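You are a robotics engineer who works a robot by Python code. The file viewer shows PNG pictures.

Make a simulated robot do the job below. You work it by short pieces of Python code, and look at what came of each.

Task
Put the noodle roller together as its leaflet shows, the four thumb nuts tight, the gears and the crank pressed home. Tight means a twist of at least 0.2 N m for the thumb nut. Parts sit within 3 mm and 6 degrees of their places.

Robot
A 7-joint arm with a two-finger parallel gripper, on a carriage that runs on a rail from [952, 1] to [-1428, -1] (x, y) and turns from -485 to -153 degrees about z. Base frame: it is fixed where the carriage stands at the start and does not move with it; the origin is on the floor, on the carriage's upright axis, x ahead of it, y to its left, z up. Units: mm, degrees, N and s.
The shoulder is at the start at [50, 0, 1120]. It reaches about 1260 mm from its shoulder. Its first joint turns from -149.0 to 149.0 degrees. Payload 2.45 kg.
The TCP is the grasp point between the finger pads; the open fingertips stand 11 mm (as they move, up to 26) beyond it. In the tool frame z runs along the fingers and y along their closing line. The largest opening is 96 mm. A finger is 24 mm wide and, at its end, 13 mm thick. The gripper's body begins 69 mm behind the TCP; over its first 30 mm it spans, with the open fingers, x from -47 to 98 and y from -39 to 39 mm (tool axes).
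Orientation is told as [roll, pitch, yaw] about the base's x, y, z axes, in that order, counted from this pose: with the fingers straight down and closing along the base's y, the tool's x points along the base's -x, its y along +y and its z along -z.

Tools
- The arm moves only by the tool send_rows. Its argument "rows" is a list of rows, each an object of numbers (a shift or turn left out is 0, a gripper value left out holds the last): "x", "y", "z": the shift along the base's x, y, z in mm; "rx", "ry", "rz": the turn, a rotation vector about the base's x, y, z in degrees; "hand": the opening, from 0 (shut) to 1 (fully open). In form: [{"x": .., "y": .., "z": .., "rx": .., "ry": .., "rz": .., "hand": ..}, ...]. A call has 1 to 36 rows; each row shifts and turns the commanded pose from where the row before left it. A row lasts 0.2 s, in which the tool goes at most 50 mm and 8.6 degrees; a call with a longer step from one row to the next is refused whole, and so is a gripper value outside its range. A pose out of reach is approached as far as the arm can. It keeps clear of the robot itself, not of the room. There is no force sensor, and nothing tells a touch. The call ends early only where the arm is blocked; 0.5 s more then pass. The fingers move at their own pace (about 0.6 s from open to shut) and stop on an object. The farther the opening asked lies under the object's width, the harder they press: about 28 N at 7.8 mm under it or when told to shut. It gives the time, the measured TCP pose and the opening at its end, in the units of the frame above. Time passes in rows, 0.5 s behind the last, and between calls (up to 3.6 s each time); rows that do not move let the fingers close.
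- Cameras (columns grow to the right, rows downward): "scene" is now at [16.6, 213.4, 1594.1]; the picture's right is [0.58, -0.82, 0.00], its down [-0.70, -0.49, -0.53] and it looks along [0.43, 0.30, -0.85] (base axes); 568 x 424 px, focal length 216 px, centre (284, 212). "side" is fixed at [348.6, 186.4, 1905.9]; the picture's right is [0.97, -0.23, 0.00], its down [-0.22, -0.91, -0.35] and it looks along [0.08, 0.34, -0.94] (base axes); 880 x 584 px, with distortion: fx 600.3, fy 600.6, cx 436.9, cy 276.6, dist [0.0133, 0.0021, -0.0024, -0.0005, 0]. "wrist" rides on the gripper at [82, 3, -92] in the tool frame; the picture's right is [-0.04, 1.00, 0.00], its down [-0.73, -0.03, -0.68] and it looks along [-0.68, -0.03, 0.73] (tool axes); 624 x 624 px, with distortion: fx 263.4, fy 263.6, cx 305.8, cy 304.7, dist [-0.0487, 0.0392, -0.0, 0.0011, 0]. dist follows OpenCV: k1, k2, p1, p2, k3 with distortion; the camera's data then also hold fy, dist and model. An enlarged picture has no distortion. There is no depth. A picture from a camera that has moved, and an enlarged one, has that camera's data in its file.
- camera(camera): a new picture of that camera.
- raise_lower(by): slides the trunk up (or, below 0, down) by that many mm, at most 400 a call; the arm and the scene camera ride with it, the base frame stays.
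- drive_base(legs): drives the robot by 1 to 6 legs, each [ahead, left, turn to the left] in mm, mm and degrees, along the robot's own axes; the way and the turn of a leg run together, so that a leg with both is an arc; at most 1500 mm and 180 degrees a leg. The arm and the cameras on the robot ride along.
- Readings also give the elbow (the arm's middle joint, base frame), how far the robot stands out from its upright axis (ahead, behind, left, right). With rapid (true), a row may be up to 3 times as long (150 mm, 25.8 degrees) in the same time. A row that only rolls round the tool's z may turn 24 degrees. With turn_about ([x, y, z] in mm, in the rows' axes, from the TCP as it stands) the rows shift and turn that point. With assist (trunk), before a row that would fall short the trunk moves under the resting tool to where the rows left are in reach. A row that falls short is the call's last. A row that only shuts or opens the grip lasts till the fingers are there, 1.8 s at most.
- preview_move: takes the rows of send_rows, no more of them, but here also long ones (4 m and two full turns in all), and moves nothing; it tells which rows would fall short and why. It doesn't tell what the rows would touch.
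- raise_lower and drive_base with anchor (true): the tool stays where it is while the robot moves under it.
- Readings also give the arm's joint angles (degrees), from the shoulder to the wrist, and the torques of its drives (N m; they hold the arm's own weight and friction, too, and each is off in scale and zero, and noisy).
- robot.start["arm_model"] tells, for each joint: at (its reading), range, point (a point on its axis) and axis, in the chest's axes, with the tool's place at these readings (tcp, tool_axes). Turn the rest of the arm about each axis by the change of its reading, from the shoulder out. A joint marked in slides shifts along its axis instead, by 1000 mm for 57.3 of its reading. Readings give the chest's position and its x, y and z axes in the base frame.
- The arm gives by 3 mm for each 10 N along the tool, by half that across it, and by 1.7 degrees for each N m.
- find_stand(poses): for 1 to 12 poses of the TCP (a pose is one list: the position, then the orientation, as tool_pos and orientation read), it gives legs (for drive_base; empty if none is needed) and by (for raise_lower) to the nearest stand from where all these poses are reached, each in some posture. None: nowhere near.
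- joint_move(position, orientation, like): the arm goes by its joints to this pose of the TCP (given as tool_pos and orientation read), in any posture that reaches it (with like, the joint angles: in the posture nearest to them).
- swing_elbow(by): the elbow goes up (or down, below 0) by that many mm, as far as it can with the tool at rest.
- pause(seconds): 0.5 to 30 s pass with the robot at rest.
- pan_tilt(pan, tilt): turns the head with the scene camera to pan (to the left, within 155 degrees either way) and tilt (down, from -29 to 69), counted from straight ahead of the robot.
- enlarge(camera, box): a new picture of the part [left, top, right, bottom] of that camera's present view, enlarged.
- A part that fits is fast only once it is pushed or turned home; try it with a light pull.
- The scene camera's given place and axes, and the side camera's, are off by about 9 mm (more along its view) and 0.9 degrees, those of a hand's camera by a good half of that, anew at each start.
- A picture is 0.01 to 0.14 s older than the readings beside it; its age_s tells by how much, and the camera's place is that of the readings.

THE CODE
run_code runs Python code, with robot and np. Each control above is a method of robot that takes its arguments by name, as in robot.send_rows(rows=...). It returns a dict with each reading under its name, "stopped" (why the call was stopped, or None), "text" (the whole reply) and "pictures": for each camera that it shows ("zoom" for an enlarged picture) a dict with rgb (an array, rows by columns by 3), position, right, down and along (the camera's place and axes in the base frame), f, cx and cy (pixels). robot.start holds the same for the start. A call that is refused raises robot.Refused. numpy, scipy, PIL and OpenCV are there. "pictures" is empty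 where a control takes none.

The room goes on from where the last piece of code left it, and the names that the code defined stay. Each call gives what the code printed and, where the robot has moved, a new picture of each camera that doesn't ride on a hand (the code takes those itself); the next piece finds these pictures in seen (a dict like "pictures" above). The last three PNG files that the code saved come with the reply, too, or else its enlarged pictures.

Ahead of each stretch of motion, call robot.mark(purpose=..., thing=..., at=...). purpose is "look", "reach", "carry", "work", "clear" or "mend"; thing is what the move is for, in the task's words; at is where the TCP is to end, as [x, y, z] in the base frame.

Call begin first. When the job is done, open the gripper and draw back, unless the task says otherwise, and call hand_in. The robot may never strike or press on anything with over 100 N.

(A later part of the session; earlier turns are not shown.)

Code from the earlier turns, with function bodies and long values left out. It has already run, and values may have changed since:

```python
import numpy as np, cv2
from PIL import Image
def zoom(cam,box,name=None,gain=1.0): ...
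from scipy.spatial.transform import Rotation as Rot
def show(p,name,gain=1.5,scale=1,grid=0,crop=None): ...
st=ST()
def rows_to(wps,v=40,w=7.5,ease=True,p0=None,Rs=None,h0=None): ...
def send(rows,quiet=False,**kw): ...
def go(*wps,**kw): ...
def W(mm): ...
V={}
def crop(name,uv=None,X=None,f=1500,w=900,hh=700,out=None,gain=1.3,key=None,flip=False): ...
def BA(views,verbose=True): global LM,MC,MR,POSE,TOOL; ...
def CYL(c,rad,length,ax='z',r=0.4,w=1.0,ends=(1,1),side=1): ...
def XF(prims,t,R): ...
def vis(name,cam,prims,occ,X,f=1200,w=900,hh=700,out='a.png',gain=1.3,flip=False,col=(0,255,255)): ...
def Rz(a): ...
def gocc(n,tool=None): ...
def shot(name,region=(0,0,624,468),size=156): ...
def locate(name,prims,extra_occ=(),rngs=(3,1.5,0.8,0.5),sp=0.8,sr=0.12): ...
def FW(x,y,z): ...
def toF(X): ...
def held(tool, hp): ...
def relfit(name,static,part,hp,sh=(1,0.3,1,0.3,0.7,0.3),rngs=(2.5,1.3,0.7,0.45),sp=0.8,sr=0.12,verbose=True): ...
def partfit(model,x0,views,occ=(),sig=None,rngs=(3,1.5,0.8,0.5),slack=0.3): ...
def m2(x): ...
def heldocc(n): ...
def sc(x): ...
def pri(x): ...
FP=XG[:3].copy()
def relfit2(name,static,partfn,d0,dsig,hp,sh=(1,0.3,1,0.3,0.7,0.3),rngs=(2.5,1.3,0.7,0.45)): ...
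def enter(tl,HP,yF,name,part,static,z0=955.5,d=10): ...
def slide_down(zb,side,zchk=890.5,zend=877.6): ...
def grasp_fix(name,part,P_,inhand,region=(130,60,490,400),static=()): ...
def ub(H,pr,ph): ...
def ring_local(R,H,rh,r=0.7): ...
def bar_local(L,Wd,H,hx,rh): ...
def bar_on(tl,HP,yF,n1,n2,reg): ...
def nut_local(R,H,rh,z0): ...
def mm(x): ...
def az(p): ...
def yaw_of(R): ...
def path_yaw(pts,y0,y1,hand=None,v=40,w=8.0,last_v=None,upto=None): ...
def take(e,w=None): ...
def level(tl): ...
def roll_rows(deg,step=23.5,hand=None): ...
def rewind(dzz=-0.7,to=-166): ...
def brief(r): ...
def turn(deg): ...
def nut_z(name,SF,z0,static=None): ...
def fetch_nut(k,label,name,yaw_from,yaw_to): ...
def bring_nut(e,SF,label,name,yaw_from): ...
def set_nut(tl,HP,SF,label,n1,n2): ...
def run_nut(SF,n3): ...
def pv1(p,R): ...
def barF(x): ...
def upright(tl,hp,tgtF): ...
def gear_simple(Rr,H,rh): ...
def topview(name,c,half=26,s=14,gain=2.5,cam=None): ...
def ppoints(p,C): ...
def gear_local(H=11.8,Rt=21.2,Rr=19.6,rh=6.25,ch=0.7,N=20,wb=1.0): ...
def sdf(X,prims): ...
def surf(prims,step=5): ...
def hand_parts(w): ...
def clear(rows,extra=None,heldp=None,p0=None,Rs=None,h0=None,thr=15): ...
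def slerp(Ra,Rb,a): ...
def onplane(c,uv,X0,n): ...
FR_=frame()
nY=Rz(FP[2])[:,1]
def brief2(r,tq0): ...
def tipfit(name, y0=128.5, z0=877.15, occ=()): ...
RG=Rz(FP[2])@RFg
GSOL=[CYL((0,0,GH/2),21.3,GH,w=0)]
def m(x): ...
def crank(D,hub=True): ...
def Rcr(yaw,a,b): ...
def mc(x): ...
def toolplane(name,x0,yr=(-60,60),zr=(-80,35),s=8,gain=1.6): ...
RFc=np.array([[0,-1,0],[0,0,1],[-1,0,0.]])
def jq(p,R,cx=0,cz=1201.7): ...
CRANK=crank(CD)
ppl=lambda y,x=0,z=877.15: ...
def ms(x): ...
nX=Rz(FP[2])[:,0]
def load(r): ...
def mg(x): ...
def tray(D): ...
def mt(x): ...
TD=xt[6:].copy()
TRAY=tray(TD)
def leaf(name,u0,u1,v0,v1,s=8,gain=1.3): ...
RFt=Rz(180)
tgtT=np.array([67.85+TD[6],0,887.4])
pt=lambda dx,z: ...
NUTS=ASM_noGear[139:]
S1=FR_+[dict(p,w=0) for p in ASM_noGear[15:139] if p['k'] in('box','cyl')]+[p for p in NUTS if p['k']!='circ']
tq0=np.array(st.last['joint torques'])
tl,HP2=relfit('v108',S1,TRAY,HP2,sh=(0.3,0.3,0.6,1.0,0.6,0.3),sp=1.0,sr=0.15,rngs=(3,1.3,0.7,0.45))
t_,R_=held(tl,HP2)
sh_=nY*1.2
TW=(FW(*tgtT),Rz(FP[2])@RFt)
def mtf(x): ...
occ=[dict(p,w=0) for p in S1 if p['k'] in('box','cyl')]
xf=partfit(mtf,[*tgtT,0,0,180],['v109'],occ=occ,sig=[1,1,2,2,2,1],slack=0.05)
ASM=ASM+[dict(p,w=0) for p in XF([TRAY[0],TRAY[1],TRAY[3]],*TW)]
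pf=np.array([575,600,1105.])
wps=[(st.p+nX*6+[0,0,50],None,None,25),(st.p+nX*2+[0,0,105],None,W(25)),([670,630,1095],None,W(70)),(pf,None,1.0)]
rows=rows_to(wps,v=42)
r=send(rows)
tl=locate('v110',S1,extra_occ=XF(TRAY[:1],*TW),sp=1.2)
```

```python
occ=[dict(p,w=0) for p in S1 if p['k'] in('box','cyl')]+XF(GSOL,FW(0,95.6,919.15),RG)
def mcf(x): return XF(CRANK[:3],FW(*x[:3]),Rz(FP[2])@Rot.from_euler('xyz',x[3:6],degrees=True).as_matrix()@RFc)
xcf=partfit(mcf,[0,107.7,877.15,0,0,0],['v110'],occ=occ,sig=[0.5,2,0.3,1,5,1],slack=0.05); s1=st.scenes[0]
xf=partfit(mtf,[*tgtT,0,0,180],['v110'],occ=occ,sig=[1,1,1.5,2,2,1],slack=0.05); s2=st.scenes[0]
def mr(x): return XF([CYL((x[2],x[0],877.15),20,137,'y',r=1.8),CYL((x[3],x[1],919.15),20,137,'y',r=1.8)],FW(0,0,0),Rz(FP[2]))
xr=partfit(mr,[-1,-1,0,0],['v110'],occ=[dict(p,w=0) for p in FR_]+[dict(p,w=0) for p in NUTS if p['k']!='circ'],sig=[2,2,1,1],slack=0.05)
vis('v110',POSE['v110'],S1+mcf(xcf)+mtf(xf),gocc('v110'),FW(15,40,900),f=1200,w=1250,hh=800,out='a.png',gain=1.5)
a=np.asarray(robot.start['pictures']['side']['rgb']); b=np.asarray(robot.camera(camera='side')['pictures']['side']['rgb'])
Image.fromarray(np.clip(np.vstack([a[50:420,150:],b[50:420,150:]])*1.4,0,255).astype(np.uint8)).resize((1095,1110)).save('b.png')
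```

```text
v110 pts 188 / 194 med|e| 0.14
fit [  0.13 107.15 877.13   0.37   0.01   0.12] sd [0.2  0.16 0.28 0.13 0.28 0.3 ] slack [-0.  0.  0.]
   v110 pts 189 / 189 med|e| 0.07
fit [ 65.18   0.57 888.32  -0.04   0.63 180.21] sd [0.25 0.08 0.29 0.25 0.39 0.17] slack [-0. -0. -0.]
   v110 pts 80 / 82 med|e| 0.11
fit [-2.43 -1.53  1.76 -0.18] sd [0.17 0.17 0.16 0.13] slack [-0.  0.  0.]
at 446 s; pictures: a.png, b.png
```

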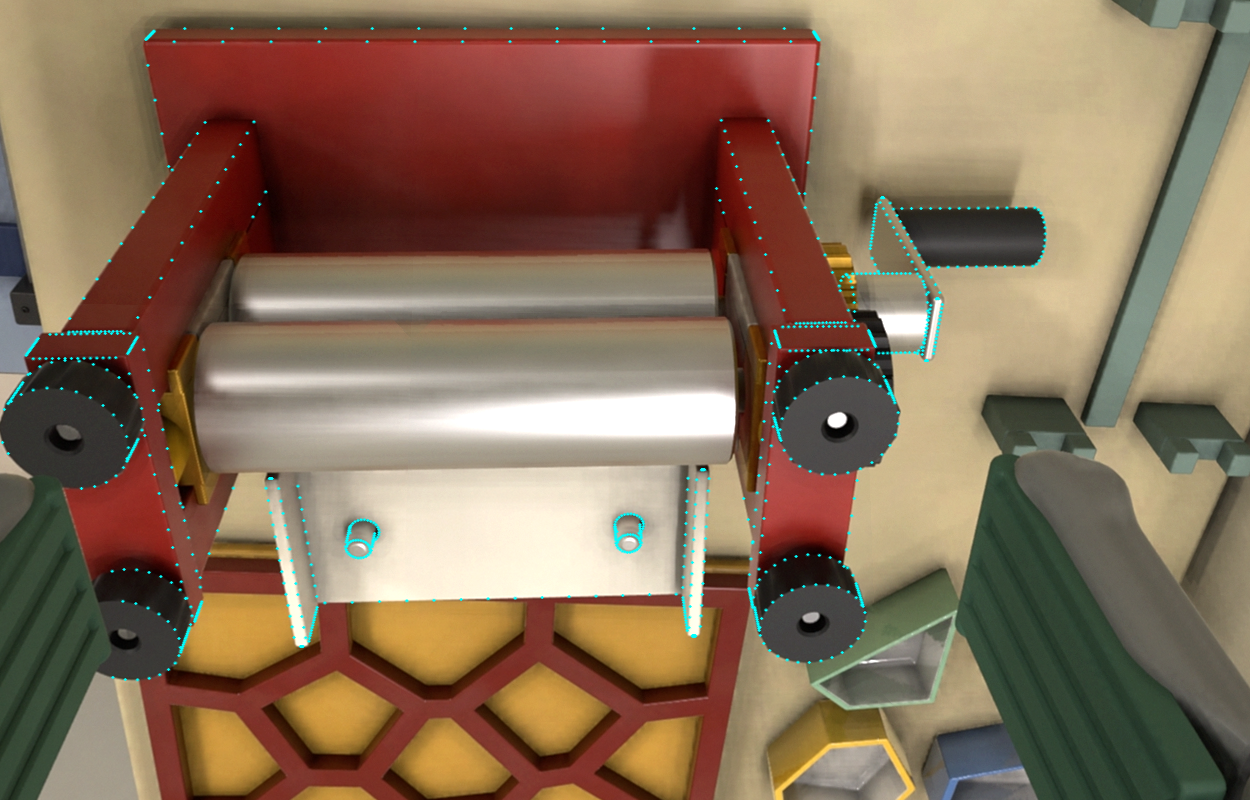

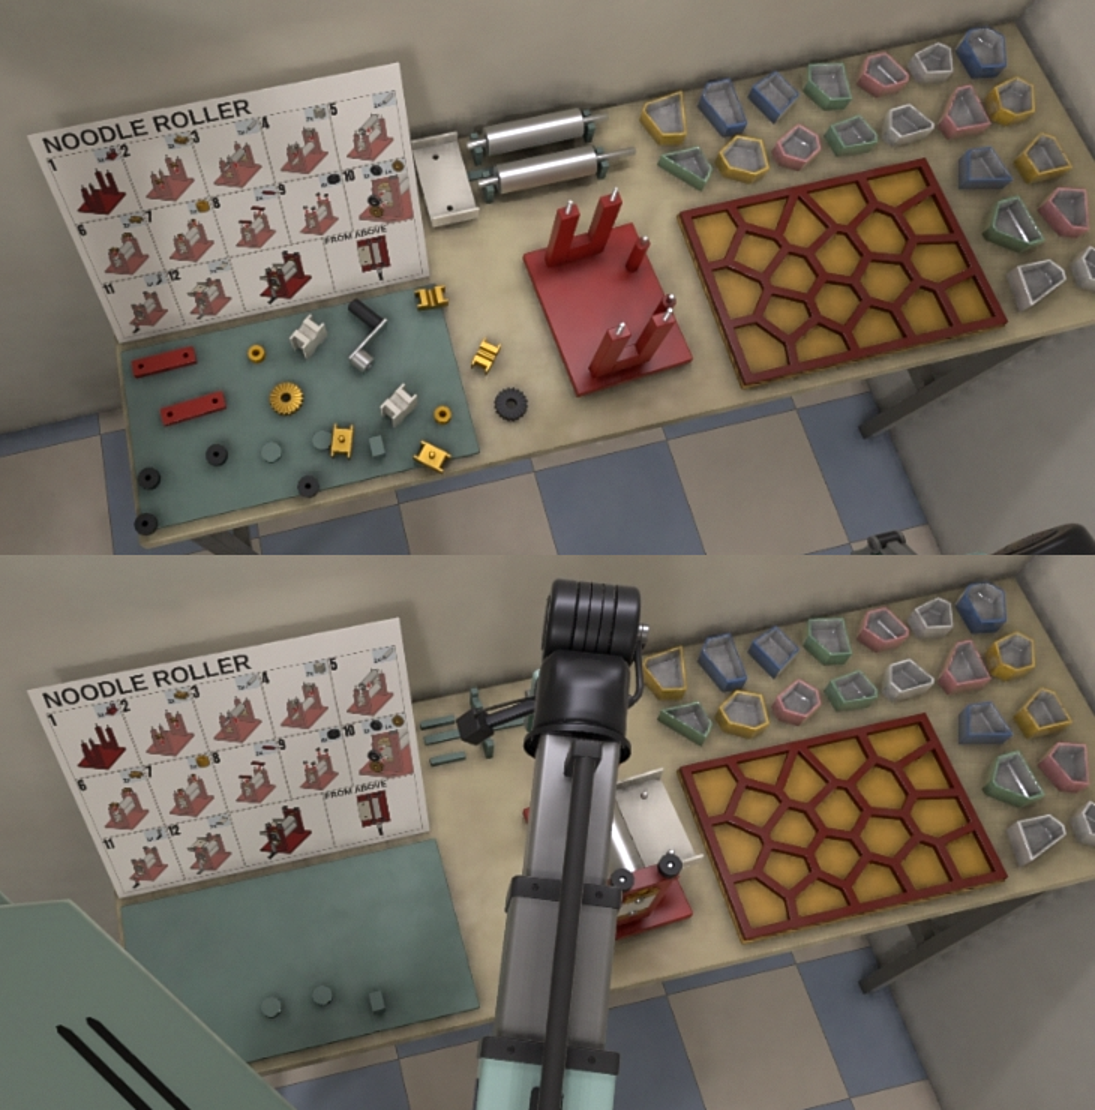

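```python
cc=crop('v110',X=FW(-10,68,900),f=4200,w=800,hh=1000,out='a.png',gain=1.5)
def mr2(x): return XF([CYL((0,x[0],877.15),20,137,'y',r=1.0,side=0),CYL((0,x[1],919.15),20,137,'y',r=1.0,side=0)],FW(0,0,0),Rz(FP[2]))
oc=[dict(p,w=0) for p in FR_]+[dict(p,w=0) for p in NUTS if p['k']!='circ']
xr=partfit(mr2,[-1.5,-1.5],['v110'],occ=oc,sig=[2,2],slack=0.02,rngs=(1.2,0.7,0.4))
vis(*st.scenes[0],FW(-10,0,900),f=2200,w=1200,hh=650,out='b.png',gain=1.5)
def mn(x): return XF([CYL((sx*29,sy*81.8,973.75+x[i]),12.9,11,r=0.8) for i,(sx,sy) in enumerate([(-1,-1),(1,-1),(-1,1),(1,1)])],FW(0,0,0),Rz(FP[2]))
partfit(mn,[0,0,0,0],['v110'],sig=[2]*4,slack=0.02,rngs=(1.2,0.7,0.4))
```

```text
v110 pts 36 / 40 med|e| 0.14
fit [-1.86 -1.03] sd [0.19 0.14] slack [ 0. -0.  0.]
   v110 pts 240 / 243 med|e| 0.19
fit [0.11 0.09 0.25 0.23] sd [0.26 0.23 0.23 0.19] slack [ 0.  0. -0.]
at 446 s; pictures: a.png, b.png
```

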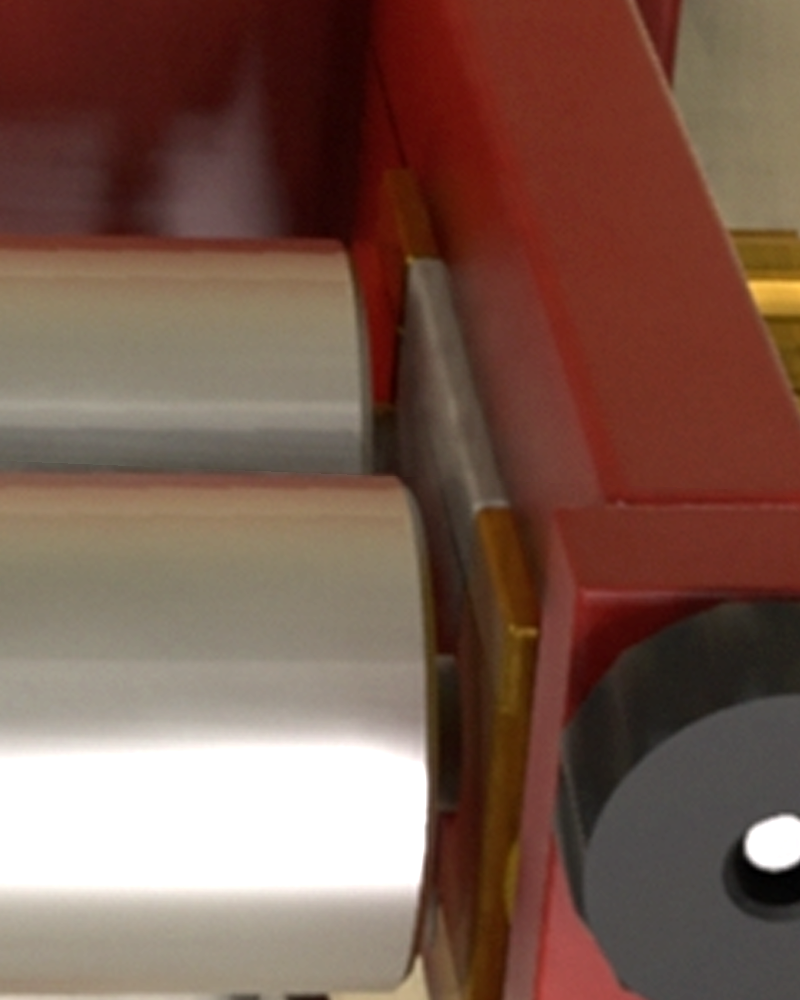

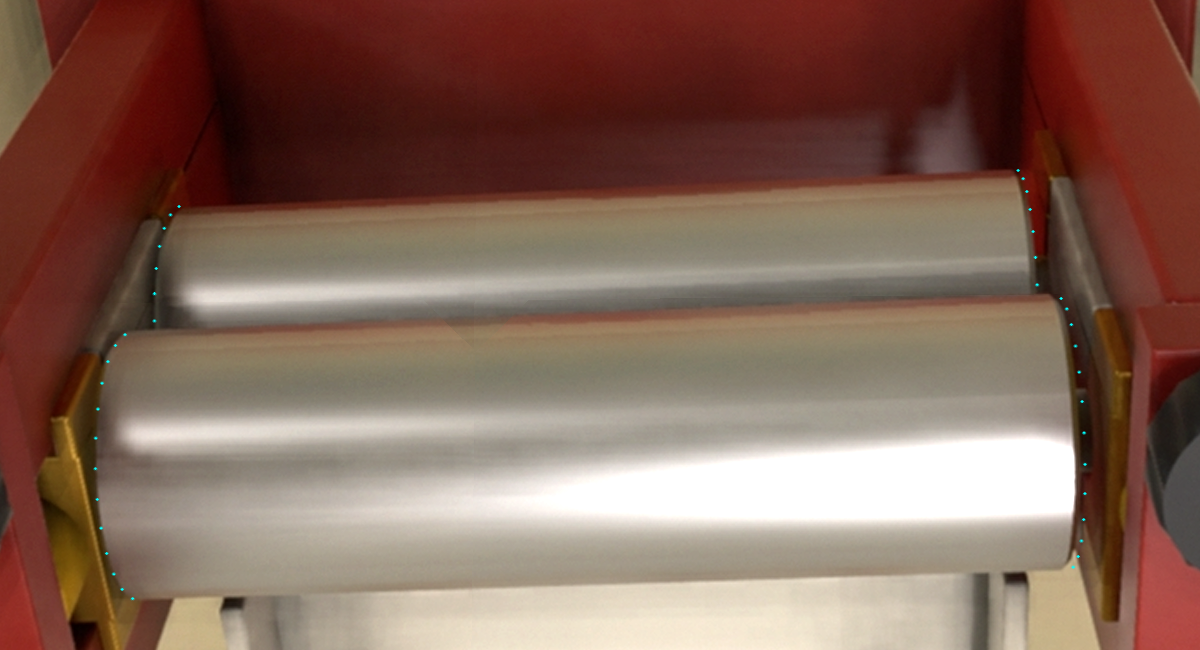

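Request:
hand_in()

```text
Handed in.
```

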